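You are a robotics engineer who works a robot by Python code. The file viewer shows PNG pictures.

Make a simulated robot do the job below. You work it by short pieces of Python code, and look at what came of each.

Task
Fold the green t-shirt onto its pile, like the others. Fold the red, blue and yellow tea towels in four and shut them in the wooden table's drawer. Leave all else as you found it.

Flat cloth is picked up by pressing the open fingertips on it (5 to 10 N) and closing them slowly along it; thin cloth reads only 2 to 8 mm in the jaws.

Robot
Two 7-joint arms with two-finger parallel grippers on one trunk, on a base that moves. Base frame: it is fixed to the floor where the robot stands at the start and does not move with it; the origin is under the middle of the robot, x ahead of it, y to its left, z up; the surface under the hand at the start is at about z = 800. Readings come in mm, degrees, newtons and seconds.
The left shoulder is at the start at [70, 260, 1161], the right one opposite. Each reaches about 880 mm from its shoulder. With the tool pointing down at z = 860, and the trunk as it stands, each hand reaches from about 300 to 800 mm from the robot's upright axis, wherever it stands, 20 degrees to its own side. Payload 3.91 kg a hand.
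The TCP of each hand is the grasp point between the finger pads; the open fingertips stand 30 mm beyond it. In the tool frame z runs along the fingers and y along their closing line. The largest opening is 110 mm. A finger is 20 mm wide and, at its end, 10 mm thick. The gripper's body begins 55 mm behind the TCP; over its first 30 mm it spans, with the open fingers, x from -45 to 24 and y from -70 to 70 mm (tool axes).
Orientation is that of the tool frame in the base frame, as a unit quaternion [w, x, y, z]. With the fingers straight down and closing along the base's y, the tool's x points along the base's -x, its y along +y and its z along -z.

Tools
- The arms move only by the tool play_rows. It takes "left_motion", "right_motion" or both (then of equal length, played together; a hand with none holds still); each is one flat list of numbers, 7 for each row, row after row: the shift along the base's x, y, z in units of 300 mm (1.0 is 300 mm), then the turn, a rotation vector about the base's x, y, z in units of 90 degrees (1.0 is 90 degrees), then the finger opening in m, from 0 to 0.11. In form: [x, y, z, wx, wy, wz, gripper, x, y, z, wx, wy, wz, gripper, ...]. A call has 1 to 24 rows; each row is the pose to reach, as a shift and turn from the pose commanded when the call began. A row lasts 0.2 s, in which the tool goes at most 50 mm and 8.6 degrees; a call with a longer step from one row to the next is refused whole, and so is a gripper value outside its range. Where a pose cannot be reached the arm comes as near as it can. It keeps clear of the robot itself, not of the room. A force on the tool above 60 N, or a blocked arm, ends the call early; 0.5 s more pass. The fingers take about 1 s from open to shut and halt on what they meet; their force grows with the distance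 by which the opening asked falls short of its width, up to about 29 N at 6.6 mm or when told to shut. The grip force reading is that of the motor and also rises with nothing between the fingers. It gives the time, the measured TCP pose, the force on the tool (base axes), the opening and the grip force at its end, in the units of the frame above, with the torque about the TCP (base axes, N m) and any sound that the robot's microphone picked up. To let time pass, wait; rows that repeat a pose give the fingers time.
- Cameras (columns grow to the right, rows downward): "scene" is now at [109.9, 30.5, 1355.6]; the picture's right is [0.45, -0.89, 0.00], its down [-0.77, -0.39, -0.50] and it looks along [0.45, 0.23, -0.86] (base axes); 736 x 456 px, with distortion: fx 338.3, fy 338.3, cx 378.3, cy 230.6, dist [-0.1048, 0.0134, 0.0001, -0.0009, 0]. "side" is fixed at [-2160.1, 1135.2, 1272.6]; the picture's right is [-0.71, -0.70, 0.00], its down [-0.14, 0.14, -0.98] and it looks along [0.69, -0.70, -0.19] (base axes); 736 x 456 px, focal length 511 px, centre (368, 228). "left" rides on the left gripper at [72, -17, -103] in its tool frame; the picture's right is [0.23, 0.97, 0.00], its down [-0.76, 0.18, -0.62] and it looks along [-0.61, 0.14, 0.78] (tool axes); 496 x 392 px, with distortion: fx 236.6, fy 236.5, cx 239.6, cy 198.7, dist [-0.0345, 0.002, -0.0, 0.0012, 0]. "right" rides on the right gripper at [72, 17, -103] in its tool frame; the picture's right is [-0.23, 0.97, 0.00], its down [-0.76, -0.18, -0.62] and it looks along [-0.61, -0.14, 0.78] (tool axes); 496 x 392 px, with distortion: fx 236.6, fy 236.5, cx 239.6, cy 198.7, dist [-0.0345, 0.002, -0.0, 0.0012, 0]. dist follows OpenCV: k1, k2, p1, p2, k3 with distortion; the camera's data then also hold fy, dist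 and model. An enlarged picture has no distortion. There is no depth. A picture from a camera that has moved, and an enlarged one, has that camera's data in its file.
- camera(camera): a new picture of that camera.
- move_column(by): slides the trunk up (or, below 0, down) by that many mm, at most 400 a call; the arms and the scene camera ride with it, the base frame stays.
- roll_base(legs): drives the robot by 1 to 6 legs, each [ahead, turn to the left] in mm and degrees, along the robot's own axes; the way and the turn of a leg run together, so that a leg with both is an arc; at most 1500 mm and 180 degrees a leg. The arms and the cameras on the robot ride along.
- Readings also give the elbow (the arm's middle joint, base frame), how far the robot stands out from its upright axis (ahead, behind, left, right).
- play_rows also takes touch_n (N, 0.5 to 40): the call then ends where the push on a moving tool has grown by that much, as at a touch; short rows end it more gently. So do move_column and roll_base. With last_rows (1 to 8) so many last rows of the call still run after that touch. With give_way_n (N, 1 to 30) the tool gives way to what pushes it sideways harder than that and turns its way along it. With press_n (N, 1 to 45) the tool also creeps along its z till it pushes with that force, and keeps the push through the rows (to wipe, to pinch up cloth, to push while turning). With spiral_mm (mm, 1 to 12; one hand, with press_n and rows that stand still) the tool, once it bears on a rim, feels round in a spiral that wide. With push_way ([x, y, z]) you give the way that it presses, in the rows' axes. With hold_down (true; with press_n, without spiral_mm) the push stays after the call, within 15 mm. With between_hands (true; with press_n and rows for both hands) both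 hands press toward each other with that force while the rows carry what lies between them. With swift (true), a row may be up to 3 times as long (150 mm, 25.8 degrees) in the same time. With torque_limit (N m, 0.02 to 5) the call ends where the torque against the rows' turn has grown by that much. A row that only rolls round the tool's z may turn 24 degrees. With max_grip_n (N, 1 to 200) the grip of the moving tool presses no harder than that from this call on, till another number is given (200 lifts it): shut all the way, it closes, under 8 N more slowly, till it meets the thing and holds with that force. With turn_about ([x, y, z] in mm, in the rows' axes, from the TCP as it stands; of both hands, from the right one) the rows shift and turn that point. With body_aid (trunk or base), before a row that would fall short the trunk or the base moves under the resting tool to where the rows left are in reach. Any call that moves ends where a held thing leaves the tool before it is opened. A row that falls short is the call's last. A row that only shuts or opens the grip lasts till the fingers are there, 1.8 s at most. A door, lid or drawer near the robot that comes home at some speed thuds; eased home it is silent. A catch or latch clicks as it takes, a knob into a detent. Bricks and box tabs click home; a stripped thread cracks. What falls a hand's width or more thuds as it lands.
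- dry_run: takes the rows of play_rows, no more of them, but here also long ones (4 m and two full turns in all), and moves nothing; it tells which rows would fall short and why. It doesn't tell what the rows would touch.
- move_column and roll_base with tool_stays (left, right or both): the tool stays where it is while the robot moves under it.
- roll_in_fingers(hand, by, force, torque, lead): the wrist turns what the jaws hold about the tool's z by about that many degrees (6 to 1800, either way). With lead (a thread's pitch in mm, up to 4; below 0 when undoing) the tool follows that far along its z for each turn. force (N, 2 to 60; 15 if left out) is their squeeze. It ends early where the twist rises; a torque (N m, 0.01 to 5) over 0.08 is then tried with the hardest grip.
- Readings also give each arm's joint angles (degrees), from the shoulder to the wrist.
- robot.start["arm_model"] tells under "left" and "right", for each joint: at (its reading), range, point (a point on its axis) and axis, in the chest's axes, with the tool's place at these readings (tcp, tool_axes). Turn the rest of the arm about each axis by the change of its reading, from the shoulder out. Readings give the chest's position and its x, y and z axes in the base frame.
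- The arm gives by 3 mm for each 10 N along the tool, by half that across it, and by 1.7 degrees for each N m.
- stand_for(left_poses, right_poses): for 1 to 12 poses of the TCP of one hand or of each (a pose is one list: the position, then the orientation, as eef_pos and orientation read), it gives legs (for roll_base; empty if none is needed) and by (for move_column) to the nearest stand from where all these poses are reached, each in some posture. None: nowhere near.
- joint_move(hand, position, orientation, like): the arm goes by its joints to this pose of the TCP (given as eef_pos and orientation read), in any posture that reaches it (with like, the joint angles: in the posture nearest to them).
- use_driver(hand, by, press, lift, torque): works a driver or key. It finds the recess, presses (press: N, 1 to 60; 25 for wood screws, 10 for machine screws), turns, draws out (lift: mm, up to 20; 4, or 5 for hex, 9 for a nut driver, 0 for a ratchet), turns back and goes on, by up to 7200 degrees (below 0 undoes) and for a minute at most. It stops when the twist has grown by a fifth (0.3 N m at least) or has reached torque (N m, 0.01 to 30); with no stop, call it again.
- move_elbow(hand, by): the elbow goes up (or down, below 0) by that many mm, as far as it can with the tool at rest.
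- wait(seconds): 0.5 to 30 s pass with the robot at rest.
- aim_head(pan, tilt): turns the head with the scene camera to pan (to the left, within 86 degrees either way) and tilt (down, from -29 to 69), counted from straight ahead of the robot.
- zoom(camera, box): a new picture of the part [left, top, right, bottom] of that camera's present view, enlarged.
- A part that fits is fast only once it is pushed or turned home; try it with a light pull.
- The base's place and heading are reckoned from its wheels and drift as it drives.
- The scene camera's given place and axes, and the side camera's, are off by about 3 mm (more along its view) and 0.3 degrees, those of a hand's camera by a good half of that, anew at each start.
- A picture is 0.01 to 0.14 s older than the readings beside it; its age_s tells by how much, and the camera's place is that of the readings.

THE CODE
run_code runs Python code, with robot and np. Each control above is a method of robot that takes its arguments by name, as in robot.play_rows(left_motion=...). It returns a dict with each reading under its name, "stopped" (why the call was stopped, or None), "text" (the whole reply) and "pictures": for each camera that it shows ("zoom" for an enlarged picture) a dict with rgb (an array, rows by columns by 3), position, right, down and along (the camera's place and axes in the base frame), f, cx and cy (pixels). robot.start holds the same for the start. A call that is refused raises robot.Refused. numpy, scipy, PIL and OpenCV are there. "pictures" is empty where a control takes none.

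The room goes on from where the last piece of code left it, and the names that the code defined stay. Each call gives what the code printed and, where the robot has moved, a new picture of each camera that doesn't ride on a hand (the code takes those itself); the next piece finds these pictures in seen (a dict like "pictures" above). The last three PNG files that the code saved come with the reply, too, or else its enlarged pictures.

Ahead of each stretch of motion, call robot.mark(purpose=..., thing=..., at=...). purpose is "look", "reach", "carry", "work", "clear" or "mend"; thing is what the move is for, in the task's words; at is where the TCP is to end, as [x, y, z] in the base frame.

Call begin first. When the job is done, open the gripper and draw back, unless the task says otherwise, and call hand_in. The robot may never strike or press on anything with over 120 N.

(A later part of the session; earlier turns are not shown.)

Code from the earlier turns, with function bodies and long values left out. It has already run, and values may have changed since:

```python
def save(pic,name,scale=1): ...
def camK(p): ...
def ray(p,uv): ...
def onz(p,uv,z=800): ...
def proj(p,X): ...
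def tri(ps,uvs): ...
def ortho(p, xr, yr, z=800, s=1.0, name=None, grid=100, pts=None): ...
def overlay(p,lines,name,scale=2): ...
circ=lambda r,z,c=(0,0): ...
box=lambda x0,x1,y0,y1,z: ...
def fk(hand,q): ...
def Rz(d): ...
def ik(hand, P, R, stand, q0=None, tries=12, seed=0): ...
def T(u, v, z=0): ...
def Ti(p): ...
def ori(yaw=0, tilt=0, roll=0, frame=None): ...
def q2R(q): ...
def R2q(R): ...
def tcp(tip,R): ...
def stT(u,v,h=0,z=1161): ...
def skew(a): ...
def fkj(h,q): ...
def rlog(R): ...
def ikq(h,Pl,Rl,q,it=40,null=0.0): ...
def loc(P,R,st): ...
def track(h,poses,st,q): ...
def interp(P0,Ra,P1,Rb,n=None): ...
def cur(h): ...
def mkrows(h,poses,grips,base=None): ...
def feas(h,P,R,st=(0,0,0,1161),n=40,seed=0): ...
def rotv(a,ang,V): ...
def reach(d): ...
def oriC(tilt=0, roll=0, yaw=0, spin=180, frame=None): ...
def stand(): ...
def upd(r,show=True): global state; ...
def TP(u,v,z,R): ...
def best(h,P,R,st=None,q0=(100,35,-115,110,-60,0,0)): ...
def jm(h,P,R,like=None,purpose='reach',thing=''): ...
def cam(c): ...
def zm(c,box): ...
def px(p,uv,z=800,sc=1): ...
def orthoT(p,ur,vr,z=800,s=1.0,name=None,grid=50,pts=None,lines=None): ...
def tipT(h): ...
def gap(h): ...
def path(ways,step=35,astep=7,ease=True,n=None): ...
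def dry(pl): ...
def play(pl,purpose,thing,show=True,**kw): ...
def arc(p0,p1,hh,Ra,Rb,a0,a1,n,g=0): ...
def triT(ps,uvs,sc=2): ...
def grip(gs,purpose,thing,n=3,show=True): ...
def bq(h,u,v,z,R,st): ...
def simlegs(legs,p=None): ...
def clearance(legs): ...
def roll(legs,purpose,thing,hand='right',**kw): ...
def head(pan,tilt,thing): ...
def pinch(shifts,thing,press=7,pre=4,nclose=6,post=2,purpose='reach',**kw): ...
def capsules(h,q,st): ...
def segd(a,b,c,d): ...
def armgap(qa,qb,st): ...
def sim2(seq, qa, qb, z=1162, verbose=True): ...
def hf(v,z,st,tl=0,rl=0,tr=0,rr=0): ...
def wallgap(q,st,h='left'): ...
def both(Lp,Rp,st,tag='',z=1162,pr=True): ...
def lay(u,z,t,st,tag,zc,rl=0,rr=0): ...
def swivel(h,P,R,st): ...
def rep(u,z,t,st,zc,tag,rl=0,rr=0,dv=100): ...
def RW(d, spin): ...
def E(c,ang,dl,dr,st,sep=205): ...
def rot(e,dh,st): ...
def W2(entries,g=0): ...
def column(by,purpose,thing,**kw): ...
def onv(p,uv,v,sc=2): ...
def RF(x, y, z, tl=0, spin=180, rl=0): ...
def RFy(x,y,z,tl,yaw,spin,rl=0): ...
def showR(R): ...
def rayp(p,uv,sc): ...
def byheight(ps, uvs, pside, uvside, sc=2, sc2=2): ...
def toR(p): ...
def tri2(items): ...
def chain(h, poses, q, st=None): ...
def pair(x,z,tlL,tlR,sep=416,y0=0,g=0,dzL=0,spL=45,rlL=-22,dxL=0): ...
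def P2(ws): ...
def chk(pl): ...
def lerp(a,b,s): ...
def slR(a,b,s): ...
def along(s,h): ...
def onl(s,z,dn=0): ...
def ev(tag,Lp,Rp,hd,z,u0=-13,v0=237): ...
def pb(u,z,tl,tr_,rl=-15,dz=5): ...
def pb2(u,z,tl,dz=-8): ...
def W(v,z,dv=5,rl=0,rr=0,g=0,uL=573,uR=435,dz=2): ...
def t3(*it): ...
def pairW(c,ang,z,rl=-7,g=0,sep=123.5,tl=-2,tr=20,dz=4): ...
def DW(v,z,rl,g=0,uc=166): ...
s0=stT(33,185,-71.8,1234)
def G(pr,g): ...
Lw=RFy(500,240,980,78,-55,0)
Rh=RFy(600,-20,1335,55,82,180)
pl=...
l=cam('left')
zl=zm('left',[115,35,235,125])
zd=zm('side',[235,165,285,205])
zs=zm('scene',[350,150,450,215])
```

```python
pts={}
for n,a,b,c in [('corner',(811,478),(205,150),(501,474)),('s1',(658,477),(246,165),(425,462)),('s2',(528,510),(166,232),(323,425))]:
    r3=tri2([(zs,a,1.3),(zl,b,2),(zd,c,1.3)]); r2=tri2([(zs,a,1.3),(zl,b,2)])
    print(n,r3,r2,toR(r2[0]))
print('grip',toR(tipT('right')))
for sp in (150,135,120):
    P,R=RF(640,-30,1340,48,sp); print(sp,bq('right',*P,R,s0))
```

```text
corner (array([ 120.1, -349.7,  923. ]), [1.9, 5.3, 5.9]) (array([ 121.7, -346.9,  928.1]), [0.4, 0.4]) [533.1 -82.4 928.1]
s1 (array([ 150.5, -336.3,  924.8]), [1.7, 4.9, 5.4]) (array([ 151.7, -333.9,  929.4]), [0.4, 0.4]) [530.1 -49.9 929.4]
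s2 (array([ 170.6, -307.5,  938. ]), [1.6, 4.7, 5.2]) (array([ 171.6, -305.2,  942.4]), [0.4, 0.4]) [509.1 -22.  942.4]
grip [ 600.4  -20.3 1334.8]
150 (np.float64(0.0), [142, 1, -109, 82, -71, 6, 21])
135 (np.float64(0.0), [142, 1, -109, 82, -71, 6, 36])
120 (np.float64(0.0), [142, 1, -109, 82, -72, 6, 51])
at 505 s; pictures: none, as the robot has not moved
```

```python
clearance([[0,47]])
roll([[0,47]],'mend','blue tea towel')
Rh=RF(640,-35,1335,55,127)
Lw=RFy(500,215,945,84,-42,0)
pl=path(P2([(G(Lw,46),G(Rh,0))]),step=30,astep=7.5)
print(len(pl['left'][0]))
if chk(pl):
    play(pl,'mend','blue tea towel')
    l=cam('left'); save(l,'l.png',2)
    zs=zm('scene',[290,80,450,220]); save(zs,'z1.png',1.3)
```

```text
end [ 33.1 185.2 -24.7] column (array([-168.,  108.]), array([120., 387.])) arms (array([-232., -396.]), array([674., 662.]))
t=508.1 stopped: None | base uv [ 32. 186.] hd -23.9 chest z 1233.4
   left tip uvz [587.2 206.6 980.1] F [1.1, 1.1, 0.0] gap 46.0 grip 0.1 q [  68   74 -108  120   16    8   63]
   right tip uvz [ 575.   -70.9 1334.8] F [0.1, 0.6, 0.2] gap 10.4 grip 29.2 q [119  26 -88  78 -49  40 -89]
18
dry(18 rows): every row is in reach
t=512.3 stopped: None | base uv [ 32. 186.] hd -23.9 chest z 1233.1
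   left tip uvz [576.7 179.2 945.2] F [1.4, 1.0, 0.1] gap 46.0 grip 0.0 q [  53   65 -108  122   38   -5   52]
   right tip uvz [ 602.3 -106.9 1334.8] F [-0.1, 0.3, -0.1] gap 2.8 grip 7.9 q [ 140    4 -106   90  -74   -5   49]
   ["left joints allow a turn about the tool's z of: [220.0, -120.0]", "right joints allow a turn about the tool's z of: [120.0, -240.0]"]
at 513 s; pictures: scene, side, l.png, z1.png
```

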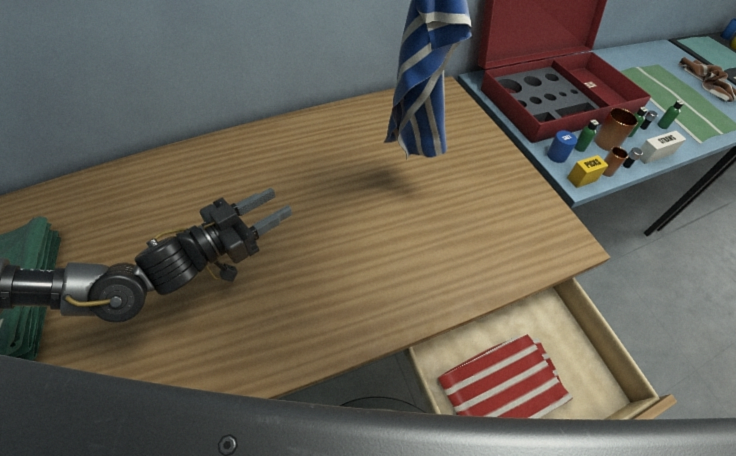

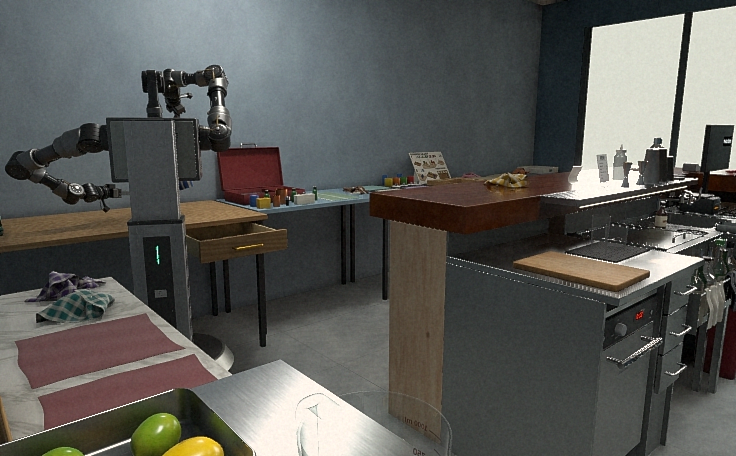

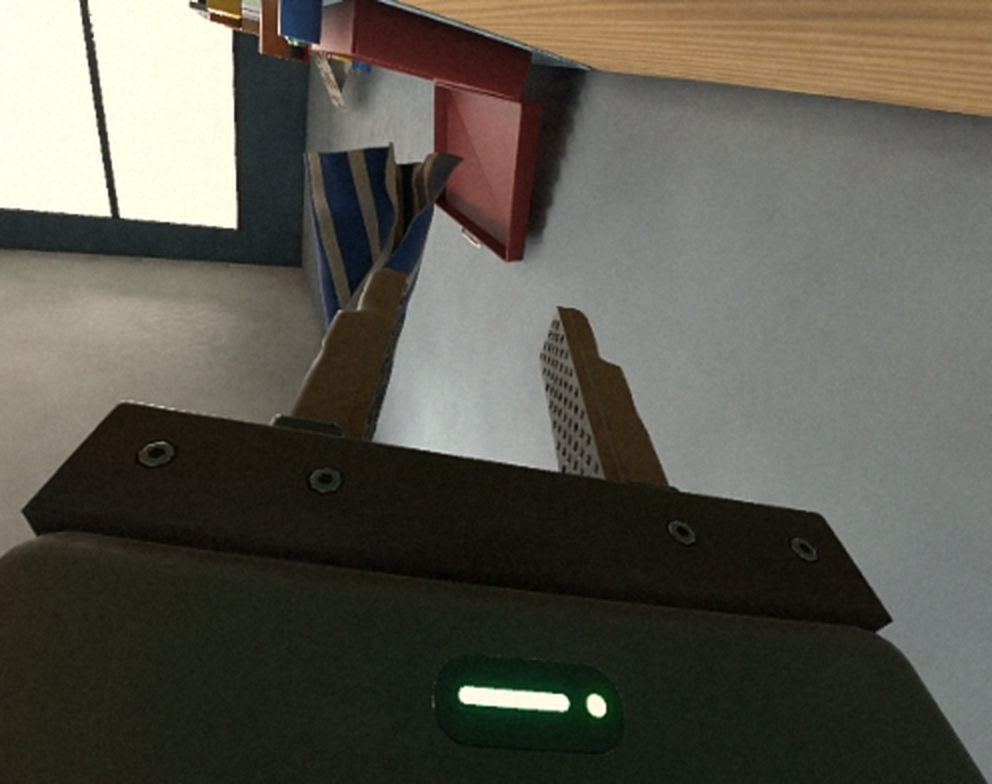

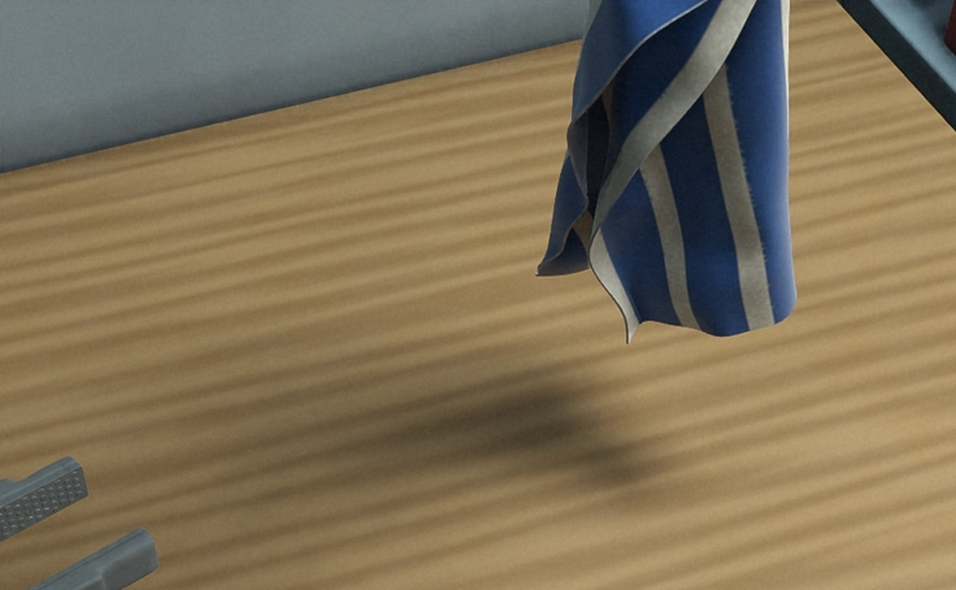

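```python
zs=zm('scene',[370,95,460,170]); save(zs,'z1.png',1.3)
zl=zm('left',[140,55,250,145]); save(zl,'z3.png',2)
```

```text
at 516 s; pictures: z1.png, z3.png
```

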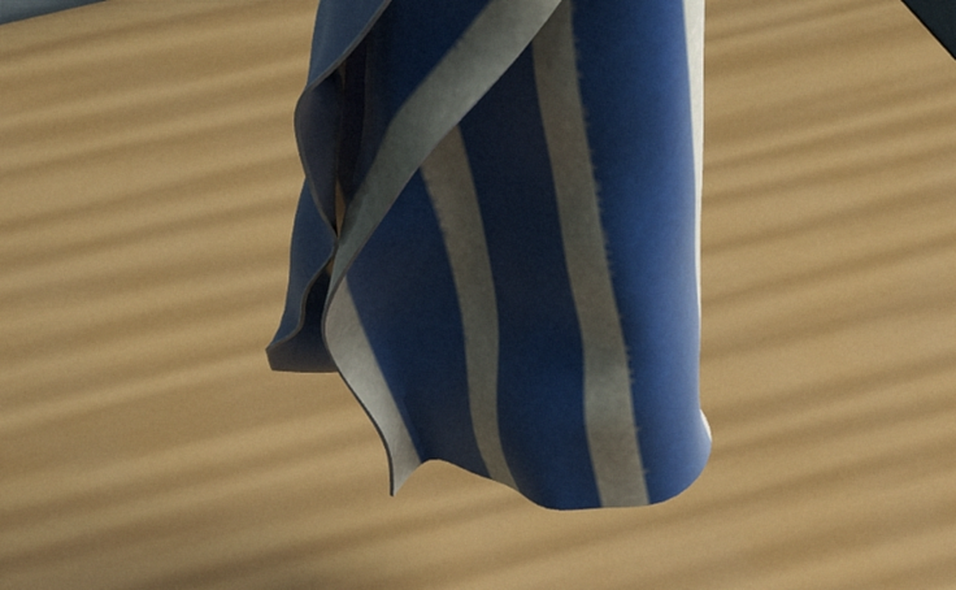

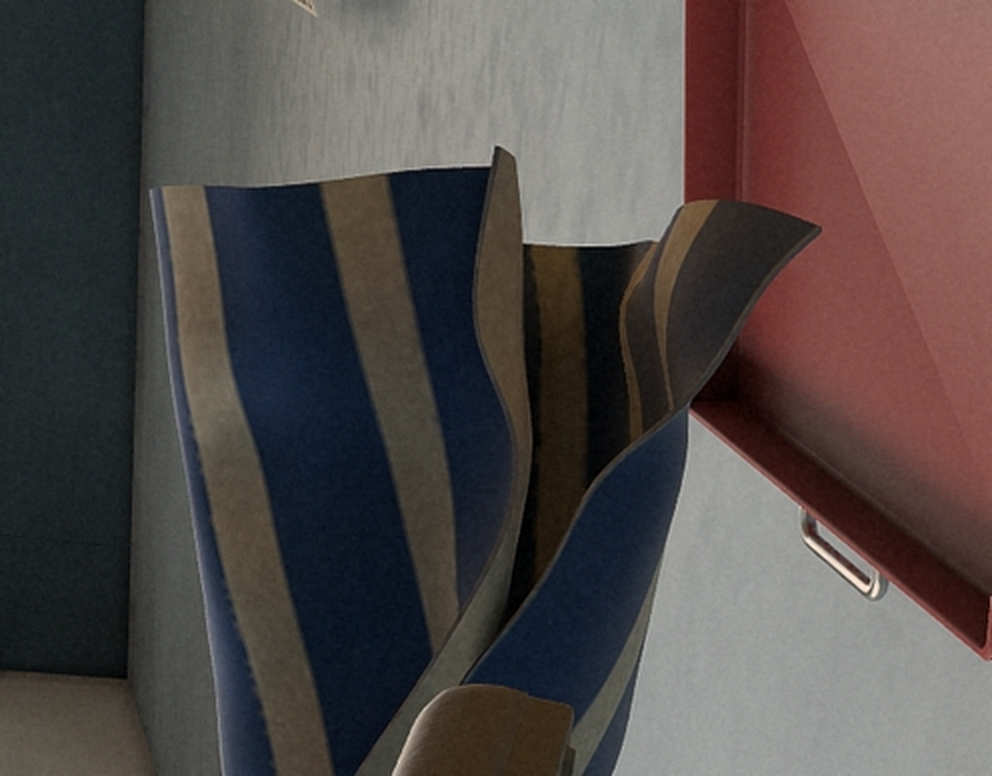

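```python
for n,a,b in [('white corner',(392,496),(497,147)),('white/blue hem',(422,462),(514,155)),('s7 hem in',(490,480),(388,174)),('blue corner',(267,350),(822,230)),('edge bulge',(323,320),(476,320))]:
    r2=tri2([(zs,a,1.3),(zl,b,2)]); print(n,toR(r2[0]),r2[1])
```

```text
white corner [649.9 -11.6 928.1] [0.4, 0.4]
white/blue hem [661.3 -19.6 930.3] [0.1, 0.1]
s7 hem in [647.2 -37.9 938.6] [0.4, 0.4]
blue corner [701.2  25.  931. ] [2.0, 2.0]
edge bulge [6.553e+02 9.000e-01 9.667e+02] [15.8, 15.8]
at 516 s; pictures: none, as the robot has not moved
```

```python
pl=path({'left':[G(RFy(590,140,943,85,-60,0),40),G(RFy(639,30,941,85,-72,0),38)]},step=30,astep=6)
if chk(pl):
    play(pl,'mend','blue tea towel')
    zs=zm('scene',[350,95,460,185]); save(zs,'z1.png',1.3)
    l=cam('left'); save(l,'l.png',2)
```

```text
dry(10 rows): every row is in reach
t=518.6 stopped: None | base uv [ 32. 186.] hd -23.9 chest z 1233.5
   left tip uvz [628.2 -45.7 941.2] F [1.3, 0.8, 0.3] gap 37.2 grip 0.1 q [  67   32 -104   78   18   25   73]
   right tip uvz [ 602.6 -106.8 1334.6] F [-0.1, 0.6, -0.3] gap 2.8 grip 8.1 q [ 139    4 -106   90  -74   -6   49]
   ["left joints allow a turn about the tool's z of: [270.0, -160.0]"]
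at 519 s; pictures: scene, side, z1.png, l.png
```

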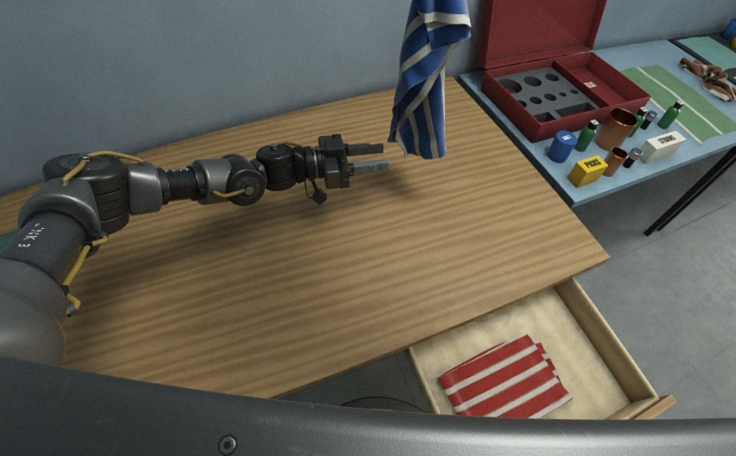

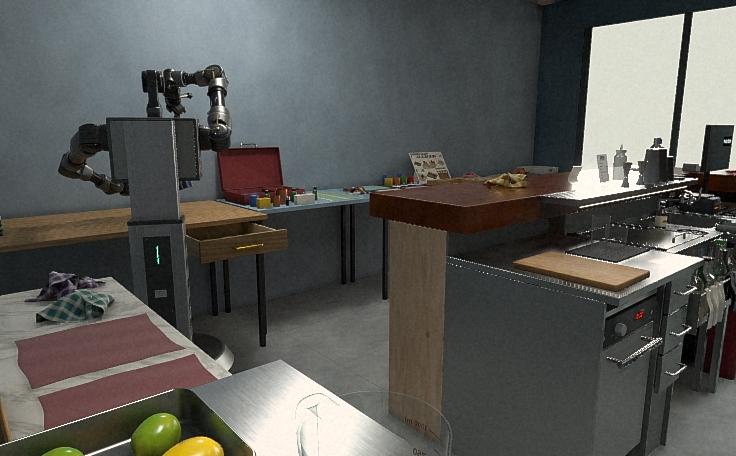

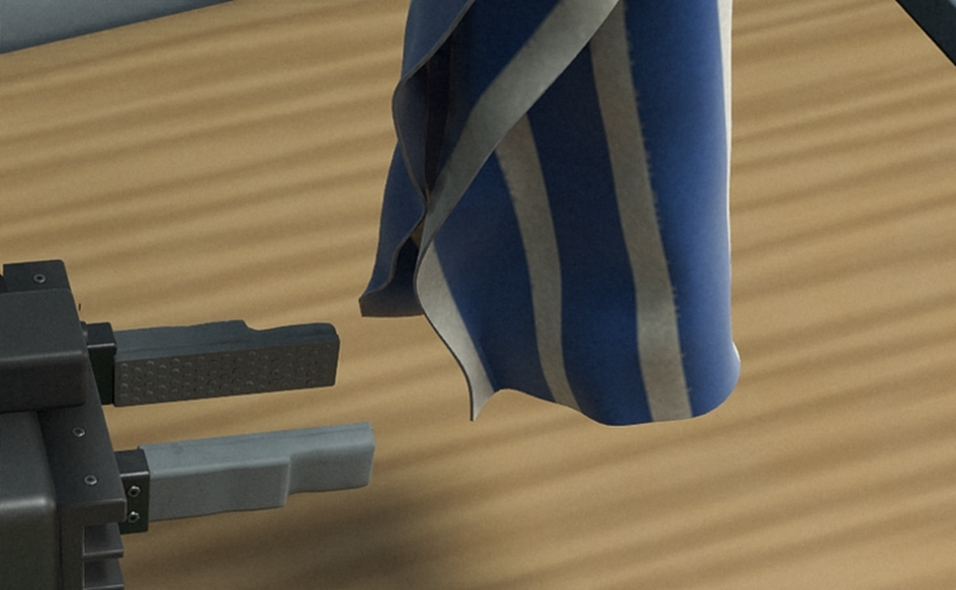

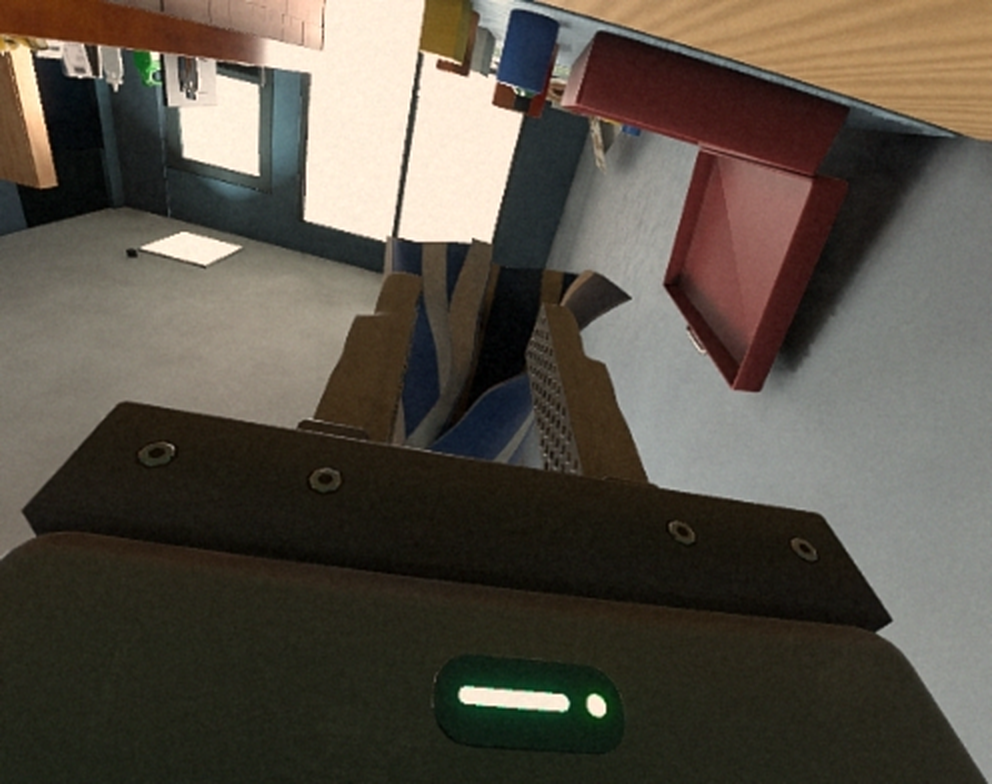

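```python
r2=tri2([(zs,(473,421),1.3),(l,(472,239),2)]); print(toR(r2[0]),r2[1])
pl=path({'left':[G(RFy(655,-34,941,85,-74,0),38)]},step=16,astep=6)
if chk(pl):
    play(pl,'mend','blue tea towel',show=False)
    zs=zm('scene',[350,95,460,185]); save(zs,'z0.png',1.3)
    grip({'left':0},'mend','blue tea towel',n=4)
    zs=zm('scene',[350,95,460,185]); save(zs,'z1.png',1.3)
    l=cam('left'); save(l,'l.png',2)
```

```text
[646.8 -12.9 928.9] [0.2, 0.2]
dry(7 rows): every row is in reach
t=521.8 stopped: None | base uv [ 32. 186.] hd -23.9 chest z 1233.5
   left tip uvz [ 617.8 -111.5  940.3] F [1.0, 1.0, 0.5] gap 2.0 grip 29.1 q [  67   23 -102   70   15   26   73]
   right tip uvz [ 602.6 -106.8 1334.6] F [-0.2, 0.4, -0.3] gap 2.8 grip 7.8 q [ 139    4 -106   90  -74   -6   49]
   ["left joints allow a turn about the tool's z of: [270.0, -180.0]"]
at 522 s; pictures: scene, side, z0.png, z1.png, l.png
```

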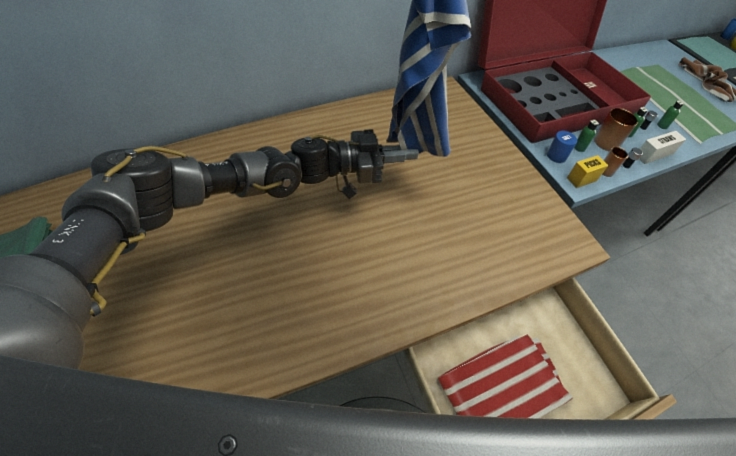

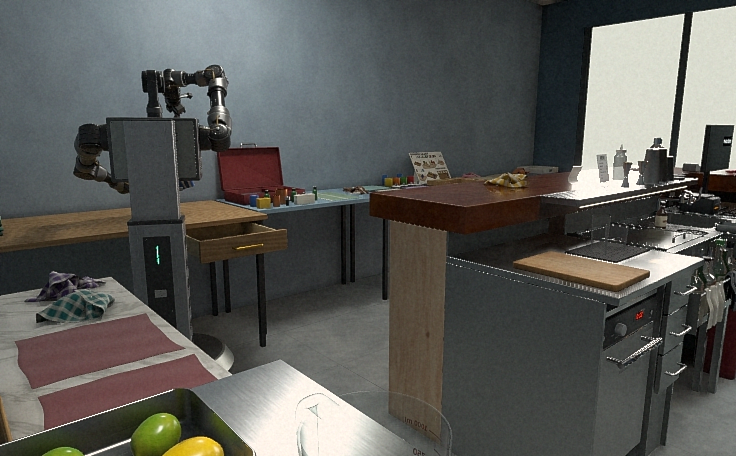

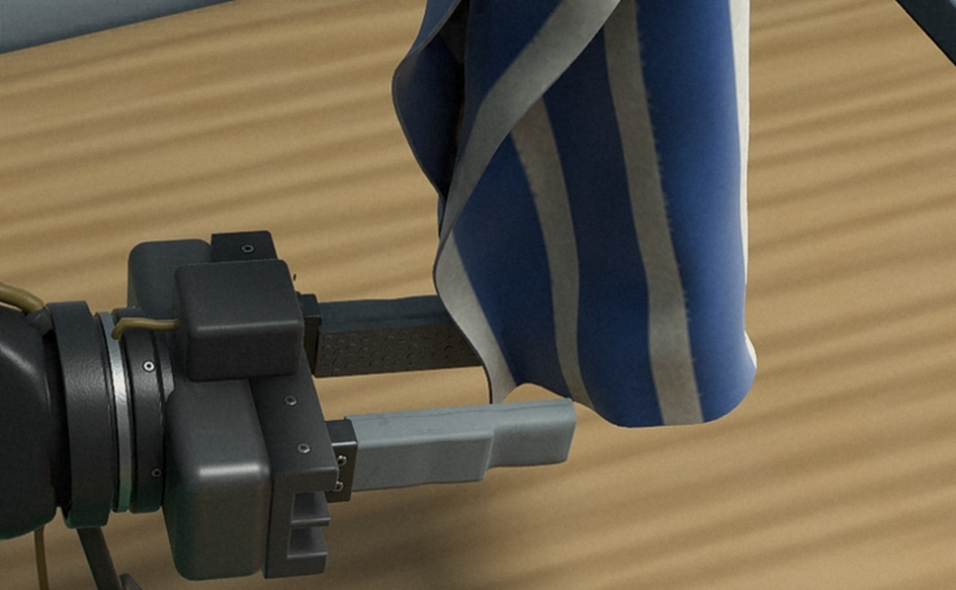

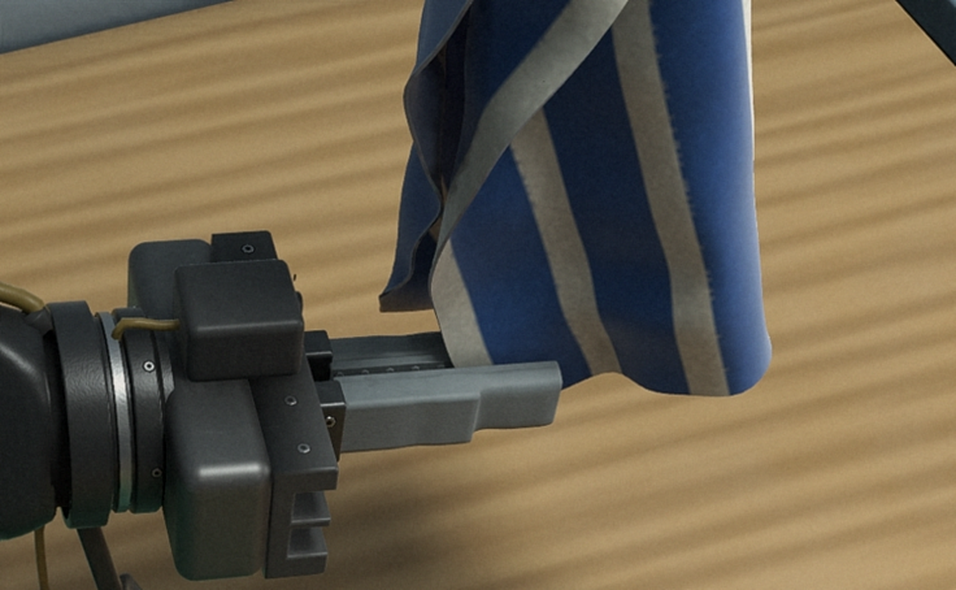

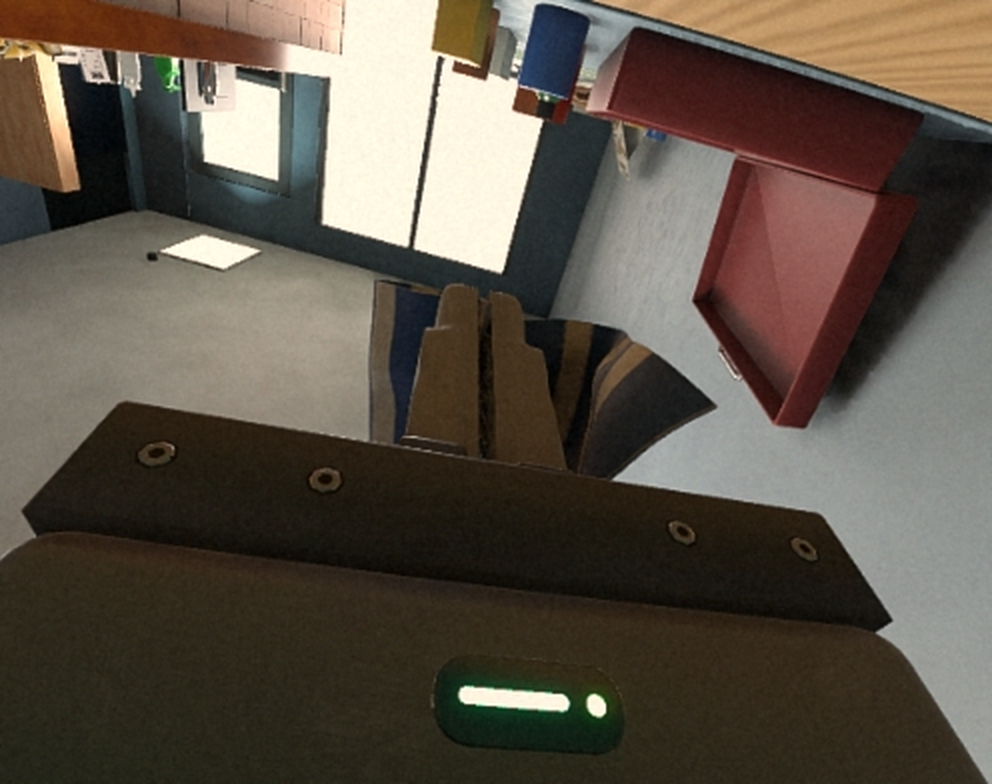

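```python
pl=path(P2([
 (G(RFy(645,90,1010,76,-77,0),0),G(RF(635,-150,1260,58,135),0)),
 (G(RFy(640,130,1170,62,-80,0),0),G(RFy(625,-185,1130,66,12,155),0)),
 (G(RFy(640,75,1325,52,-80,0),0),G(RFy(615,-125,1025,76,25,172),0)),
 (G(RFy(640,65,1350,50,-80,0),0),G(RFy(610,-115,1005,78,28,178),40)),
 (G(RFy(640,62,1352,50,-80,0),0),G(RFy(590,-135,990,80,30,180),46)),
 (G(RFy(640,60,1352,50,-80,0),0),G(RFy(510,-200,950,85,35,180),46)),
]),step=34,astep=7)
print(len(pl['left'][0]),np.round(pl['right'][1]))
if chk(pl):
    play(pl,'mend','blue tea towel')
```

```text
22 [ 0.  0.  0.  0.  0.  0.  0.  0.  0.  0.  0.  0.  0.  0.  0. 19. 42. 46.
 46. 46. 46. 46.]
dry(22 rows): every row is in reach
t=528.7 stopped: None | base uv [ 32. 186.] hd -23.9 chest z 1234.0
   left tip uvz [ 641.9  -19.  1351.9] F [0.3, -0.2, -0.1] gap 2.0 grip 29.1 q [ 130   22 -112   66  -35   56   95]
   right tip uvz [ 417.1 -204.   950.1] F [0.0, 0.5, 0.4] gap 45.6 grip 0.1 q [  58   58 -121  124   55  -16 -134]
   ["left joints allow a turn about the tool's z of: [300.0, -110.0]", "right joints allow a turn about the tool's z of: [300.0, -30.0]"]
at 529 s; pictures: scene, side
```

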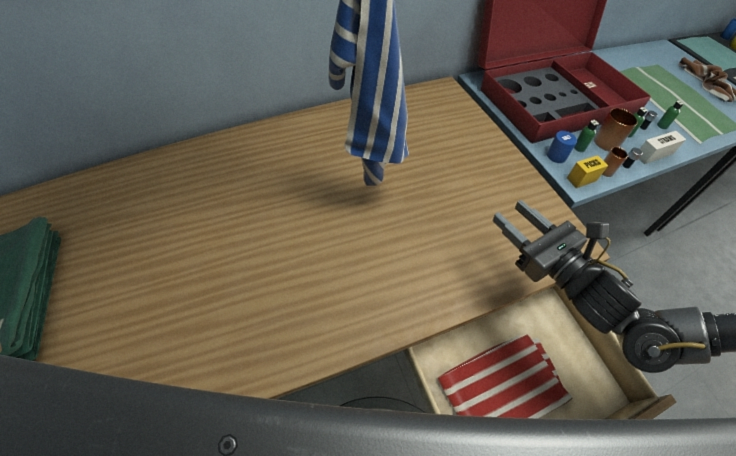

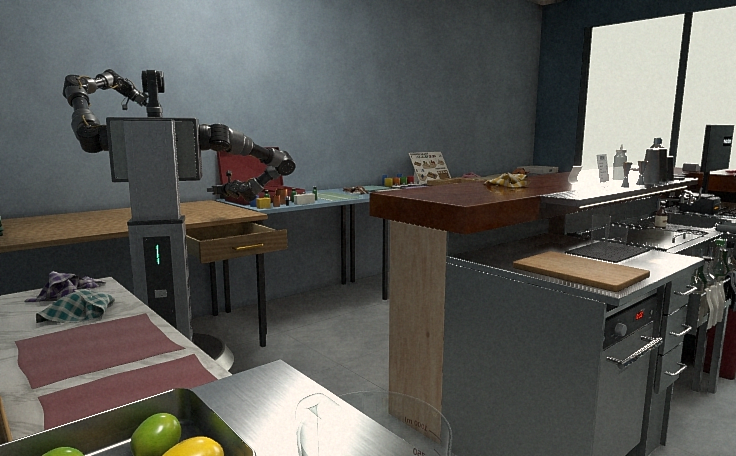

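```python
r=cam('right'); save(r,'r.png',2)
zs=zm('scene',[320,100,440,200]); save(zs,'z1.png',1.3)
```

```text
at 532 s; pictures: r.png, z1.png
```

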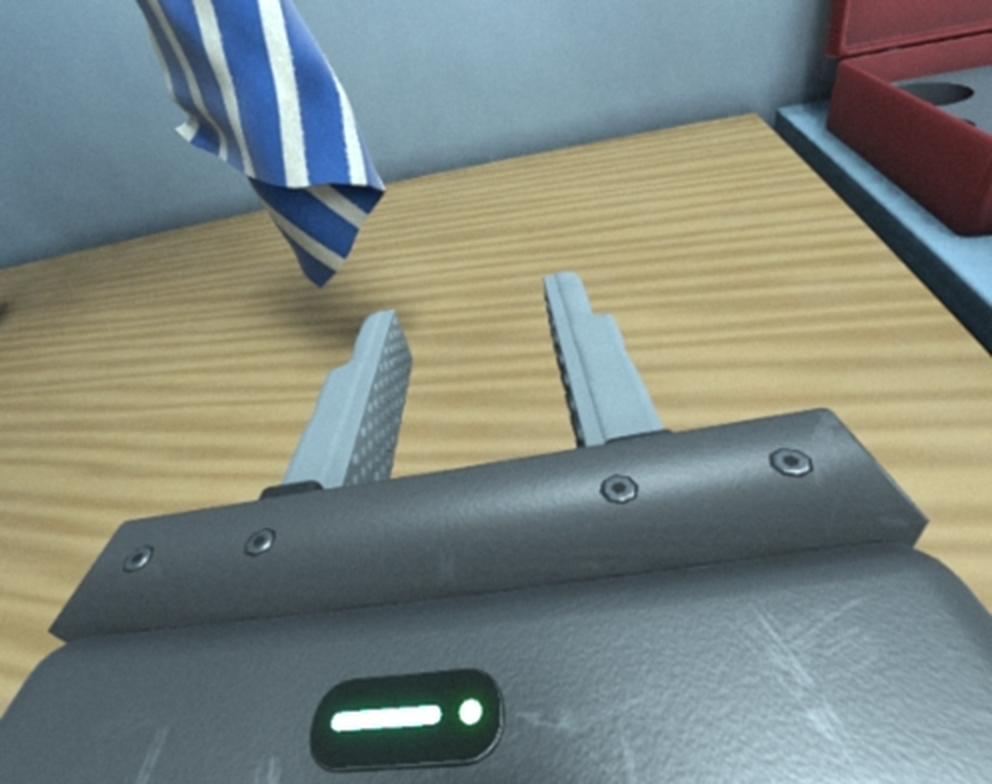

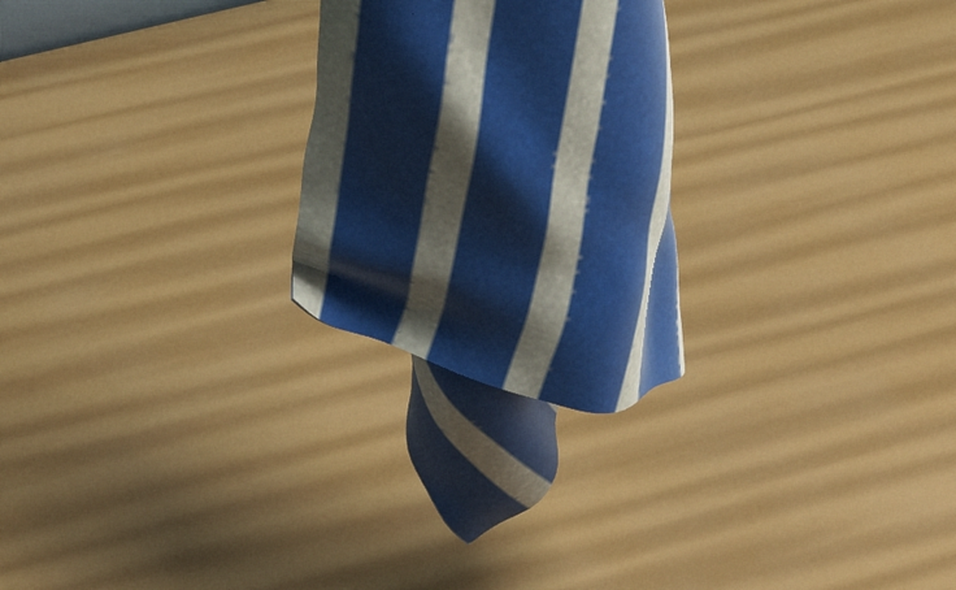

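```python
for n,a,b in [('white corner',(292,298),(176,130)),('w/b hem',(322,320),(189,141)),('s7 hem',(393,343),(219,157)),('s6 hem',(503,388),(247,177)),('blue corner',(469,542),(321,287))]:
    r2=tri2([(zs,a,1.3),(r,b,2)]); print(n,toR(r2[0]),r2[1])
s0=stT(32,186,-23.9,1234)
for (x,y,tl,yaw,sp) in [(660,20,48,0,0),(660,20,48,0,20),(660,20,48,-30,40),(660,20,48,-30,60),(660,20,48,20,0),(660,20,60,0,20),(660,20,60,-40,60)]:
    P,R=RFy(x,y,1352,tl,yaw,sp); print((x,y,tl,yaw,sp),bq('left',*P,R,s0))
for (x,y,yaw) in [(600,0,10),(600,0,20),(620,-20,30),(560,-20,20)]:
    P,R=RFy(x,y,935,85,yaw,180); print('R',(x,y,yaw),bq('right',*P,R,s0))
print(robot.start['arm_model']['left']['range'],robot.start['arm_model']['right']['range'])
```

```text
white corner [587.4  95.6 999.2] [1.2, 1.2]
w/b hem [587.   86.3 991.3] [0.8, 0.8]
s7 hem [590.3  64.  978.9] [1.4, 1.4]
s6 hem [582.5  27.2 968.4] [1.7, 1.7]
blue corner [599.3  39.2 872.3] [0.3, 0.3]
(660, 20, 48, 0, 0) (np.float64(0.1), [136, -1, -101, 70, -79, 2, 162])
(660, 20, 48, 0, 20) (np.float64(24.0), [134, -3, -99, 60, -81, 5, 169])
(660, 20, 48, -30, 40) (np.float64(0.1), [124, 14, -80, 76, -75, -1, 169])
(660, 20, 48, -30, 60) (np.float64(0.1), [140, 13, -112, 83, -49, 15, -157])
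(660, 20, 48, 20, 0) (np.float64(7.8), [140, -19, -123, 49, -81, 21, 169])
(660, 20, 60, 0, 20) (np.float64(43.8), [127, 4, -86, 74, -81, -17, 169])
(660, 20, 60, -40, 60) (np.float64(0.1), [135, 23, -109, 93, -36, 4, -164])
R (600, 0, 10) (np.float64(0.1), [81, -1, -124, 100, -58, -100, 0])
R (600, 0, 20) (np.float64(0.2), [90, -10, -143, 102, -64, -95, 26])
R (620, -20, 30) (np.float64(0.0), [57, 26, -108, 102, 50, -37, -131])
R (560, -20, 20) (np.float64(0.1), [84, 0, -133, 111, -65, -105, 13])
[[-66.0, 170.0], [-23.0, 147.0], [-147.0, 147.0], [2.0, 144.0], [-84.0, 84.0], [-115.0, 115.0], [-172.0, 172.0]] [[-66.0, 170.0], [-23.0, 147.0], [-147.0, 147.0], [2.0, 144.0], [-84.0, 84.0], [-115.0, 115.0], [-172.0, 172.0]]
at 532 s; pictures: none, as the robot has not moved
```

```python
l=cam('left'); save(l,'l.png',2)
zd=zm('side',[90,55,200,135]); save(zd,'z2.png',1.3)
zs2=zm('scene',[300,0,440,110]); save(zs2,'z1.png',1.3)
```

```text
at 532 s; pictures: l.png, z2.png, z1.png
```

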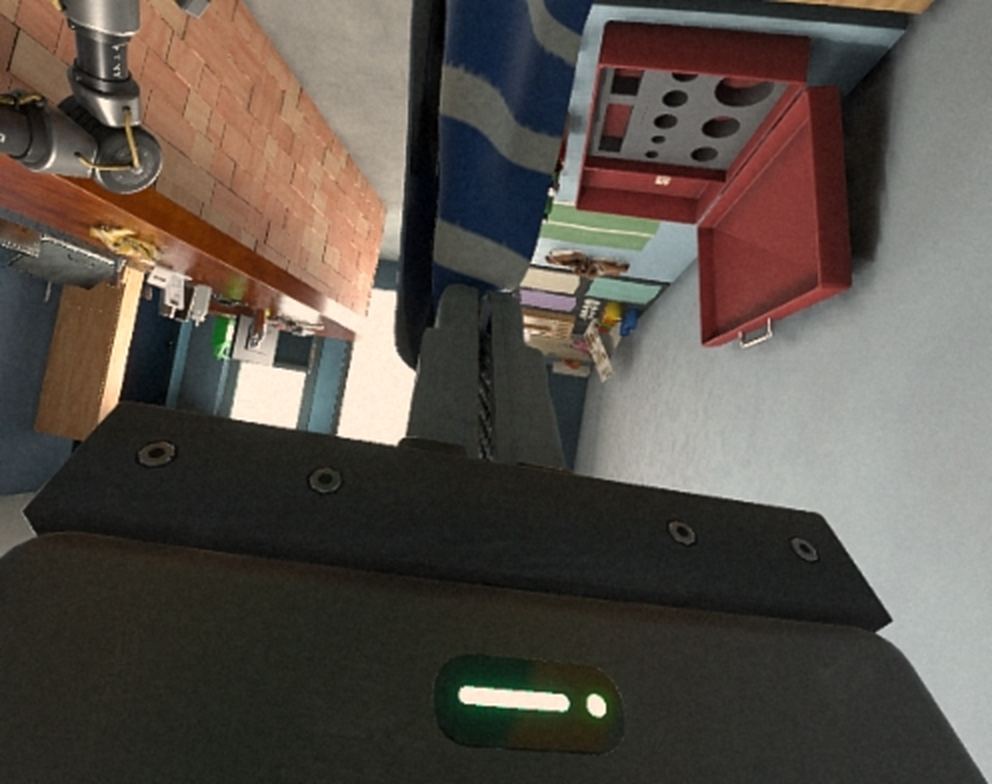

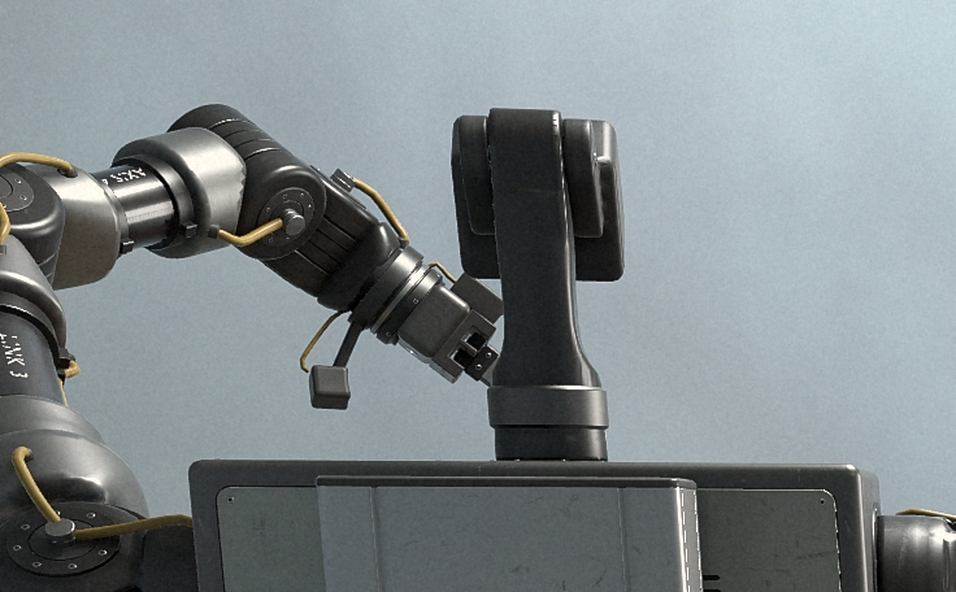

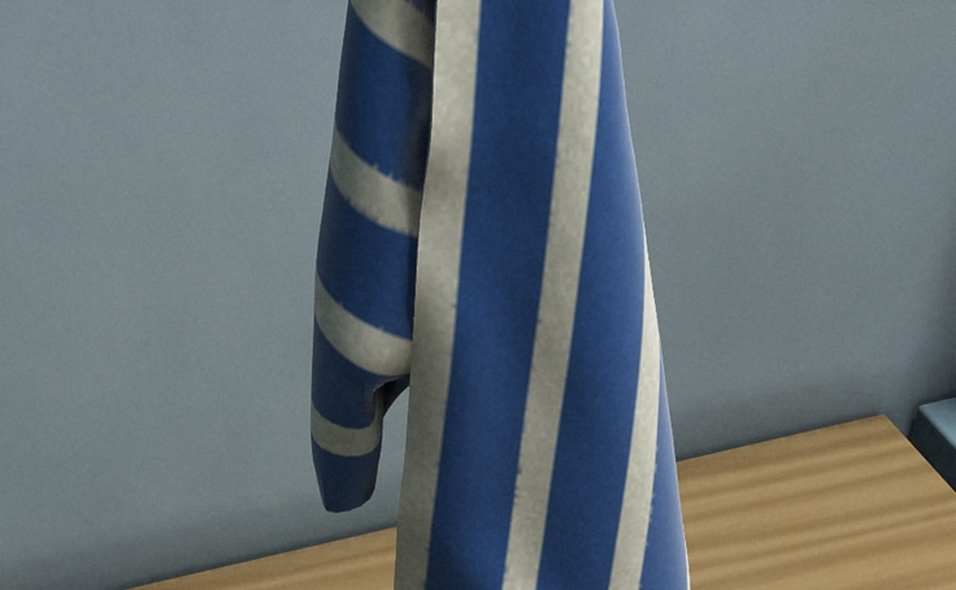

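```python
pl=path(P2([
 (G(RFy(655,40,1352,48,-40,0),0),G(RFy(505,-170,980,85,32,180),46)),
 (G(RFy(668,15,1352,45,0,5),0),G(RFy(500,-120,1005,85,28,180),46)),
]),step=30,astep=6)
print(len(pl['left'][0]))
if chk(pl):
    play(pl,'mend','blue tea towel')
```

```text
16
dry(16 rows): every row is in reach
t=536.0 stopped: None | base uv [ 32. 186.] hd -23.9 chest z 1233.6
   left tip uvz [ 648.6  -71.5 1352.1] F [0.5, -0.3, -0.2] gap 2.0 grip 29.1 q [ 140   -4 -112   66  -71   13  166]
   right tip uvz [ 441.  -126.4 1004.8] F [0.0, 0.5, 0.2] gap 45.6 grip 0.0 q [  46   42 -104  137   69  -38 -165]
   ["left joints allow a turn about the tool's z of: [360.0, -10.0]", "right joints allow a turn about the tool's z of: [330.0, 0.0]"]
at 536 s; pictures: scene, side
```

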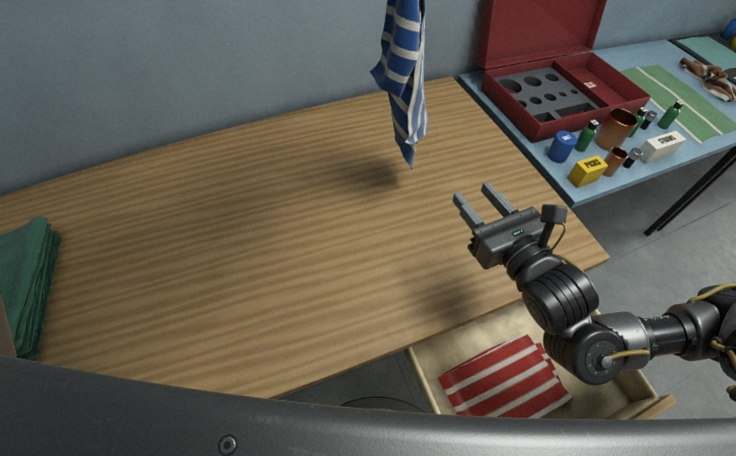

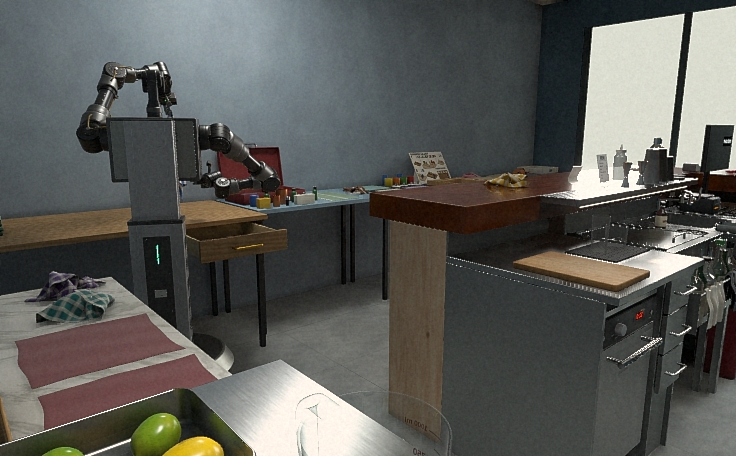

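```python
r=cam('right'); save(r,'r.png',2)
zs=zm('scene',[340,80,480,200]); save(zs,'z1.png',1.3)
```

```text
at 538 s; pictures: r.png, z1.png
```

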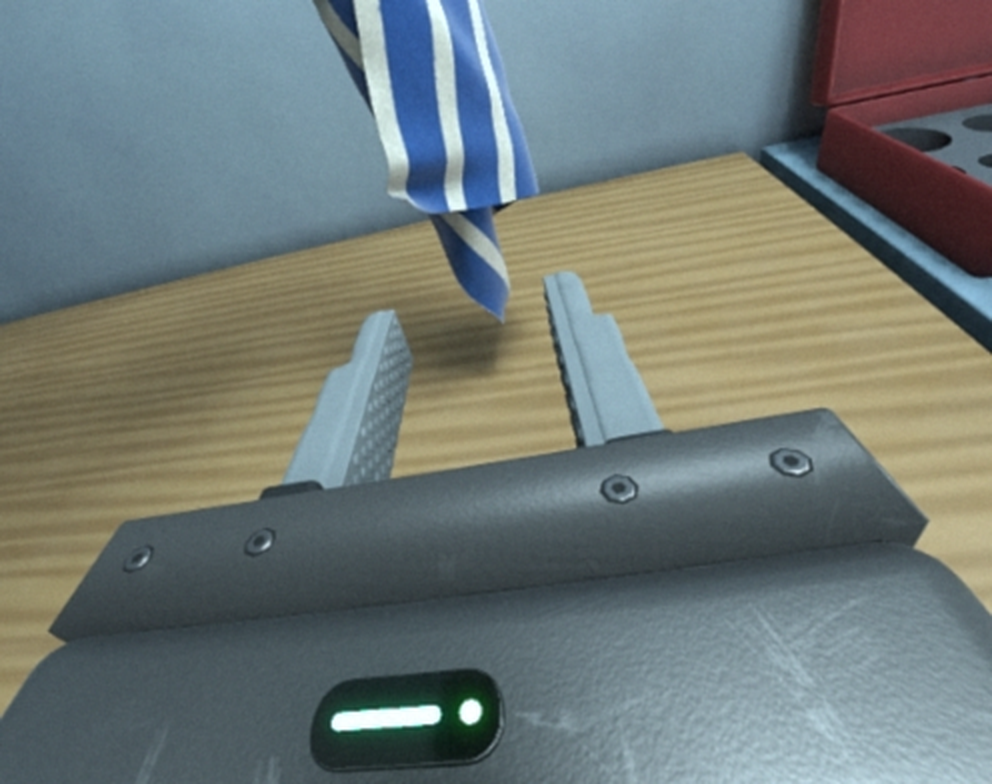

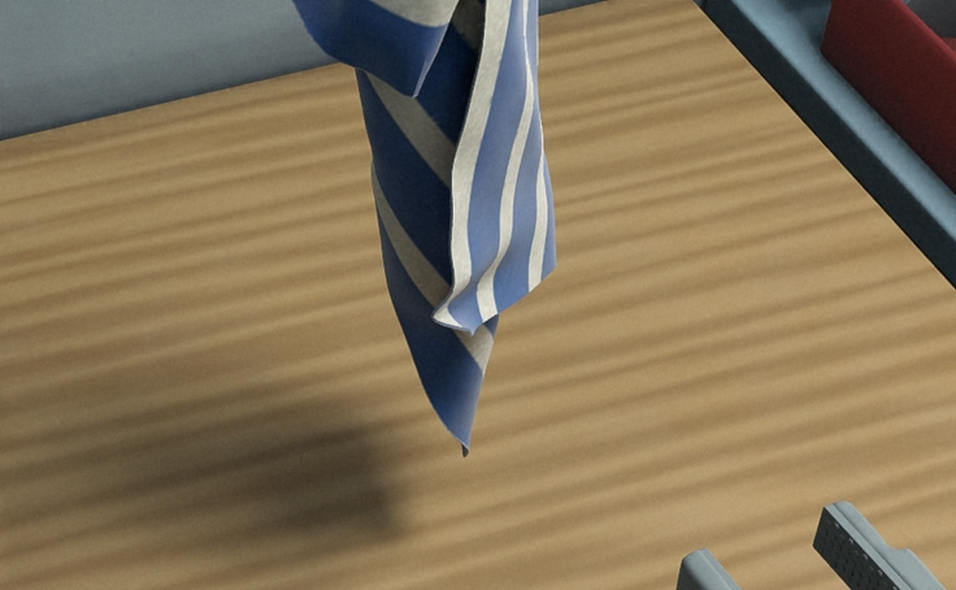

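```python
r=cam('right'); zs=zm('scene',[340,80,480,200]); save(zs,'z1.png',1.3)
zr=zm('right',[170,50,290,130]); save(zr,'z2.png',2)
for n,a,b in [('white corner',(433,318),(389,192)),('s7 hem',(484,323),(449,211)),('s6 hem',(530,292),(502,203)),('blue corner',(465,457),(503,322))]:
    r2=tri2([(zs,a,1.3),(r,b,2)]); print(n,toR(r2[0]),r2[1])
```

```text
white corner [ 612.1   -3.3 1001.3] [0.0, 0.0]
s7 hem [635.5 -24.6 978.8] [0.6, 0.6]
s6 hem [667.7 -44.5 968.7] [0.8, 0.8]
blue corner [665.6 -24.4 870.5] [0.6, 0.6]
at 538 s; pictures: z1.png, z2.png
```

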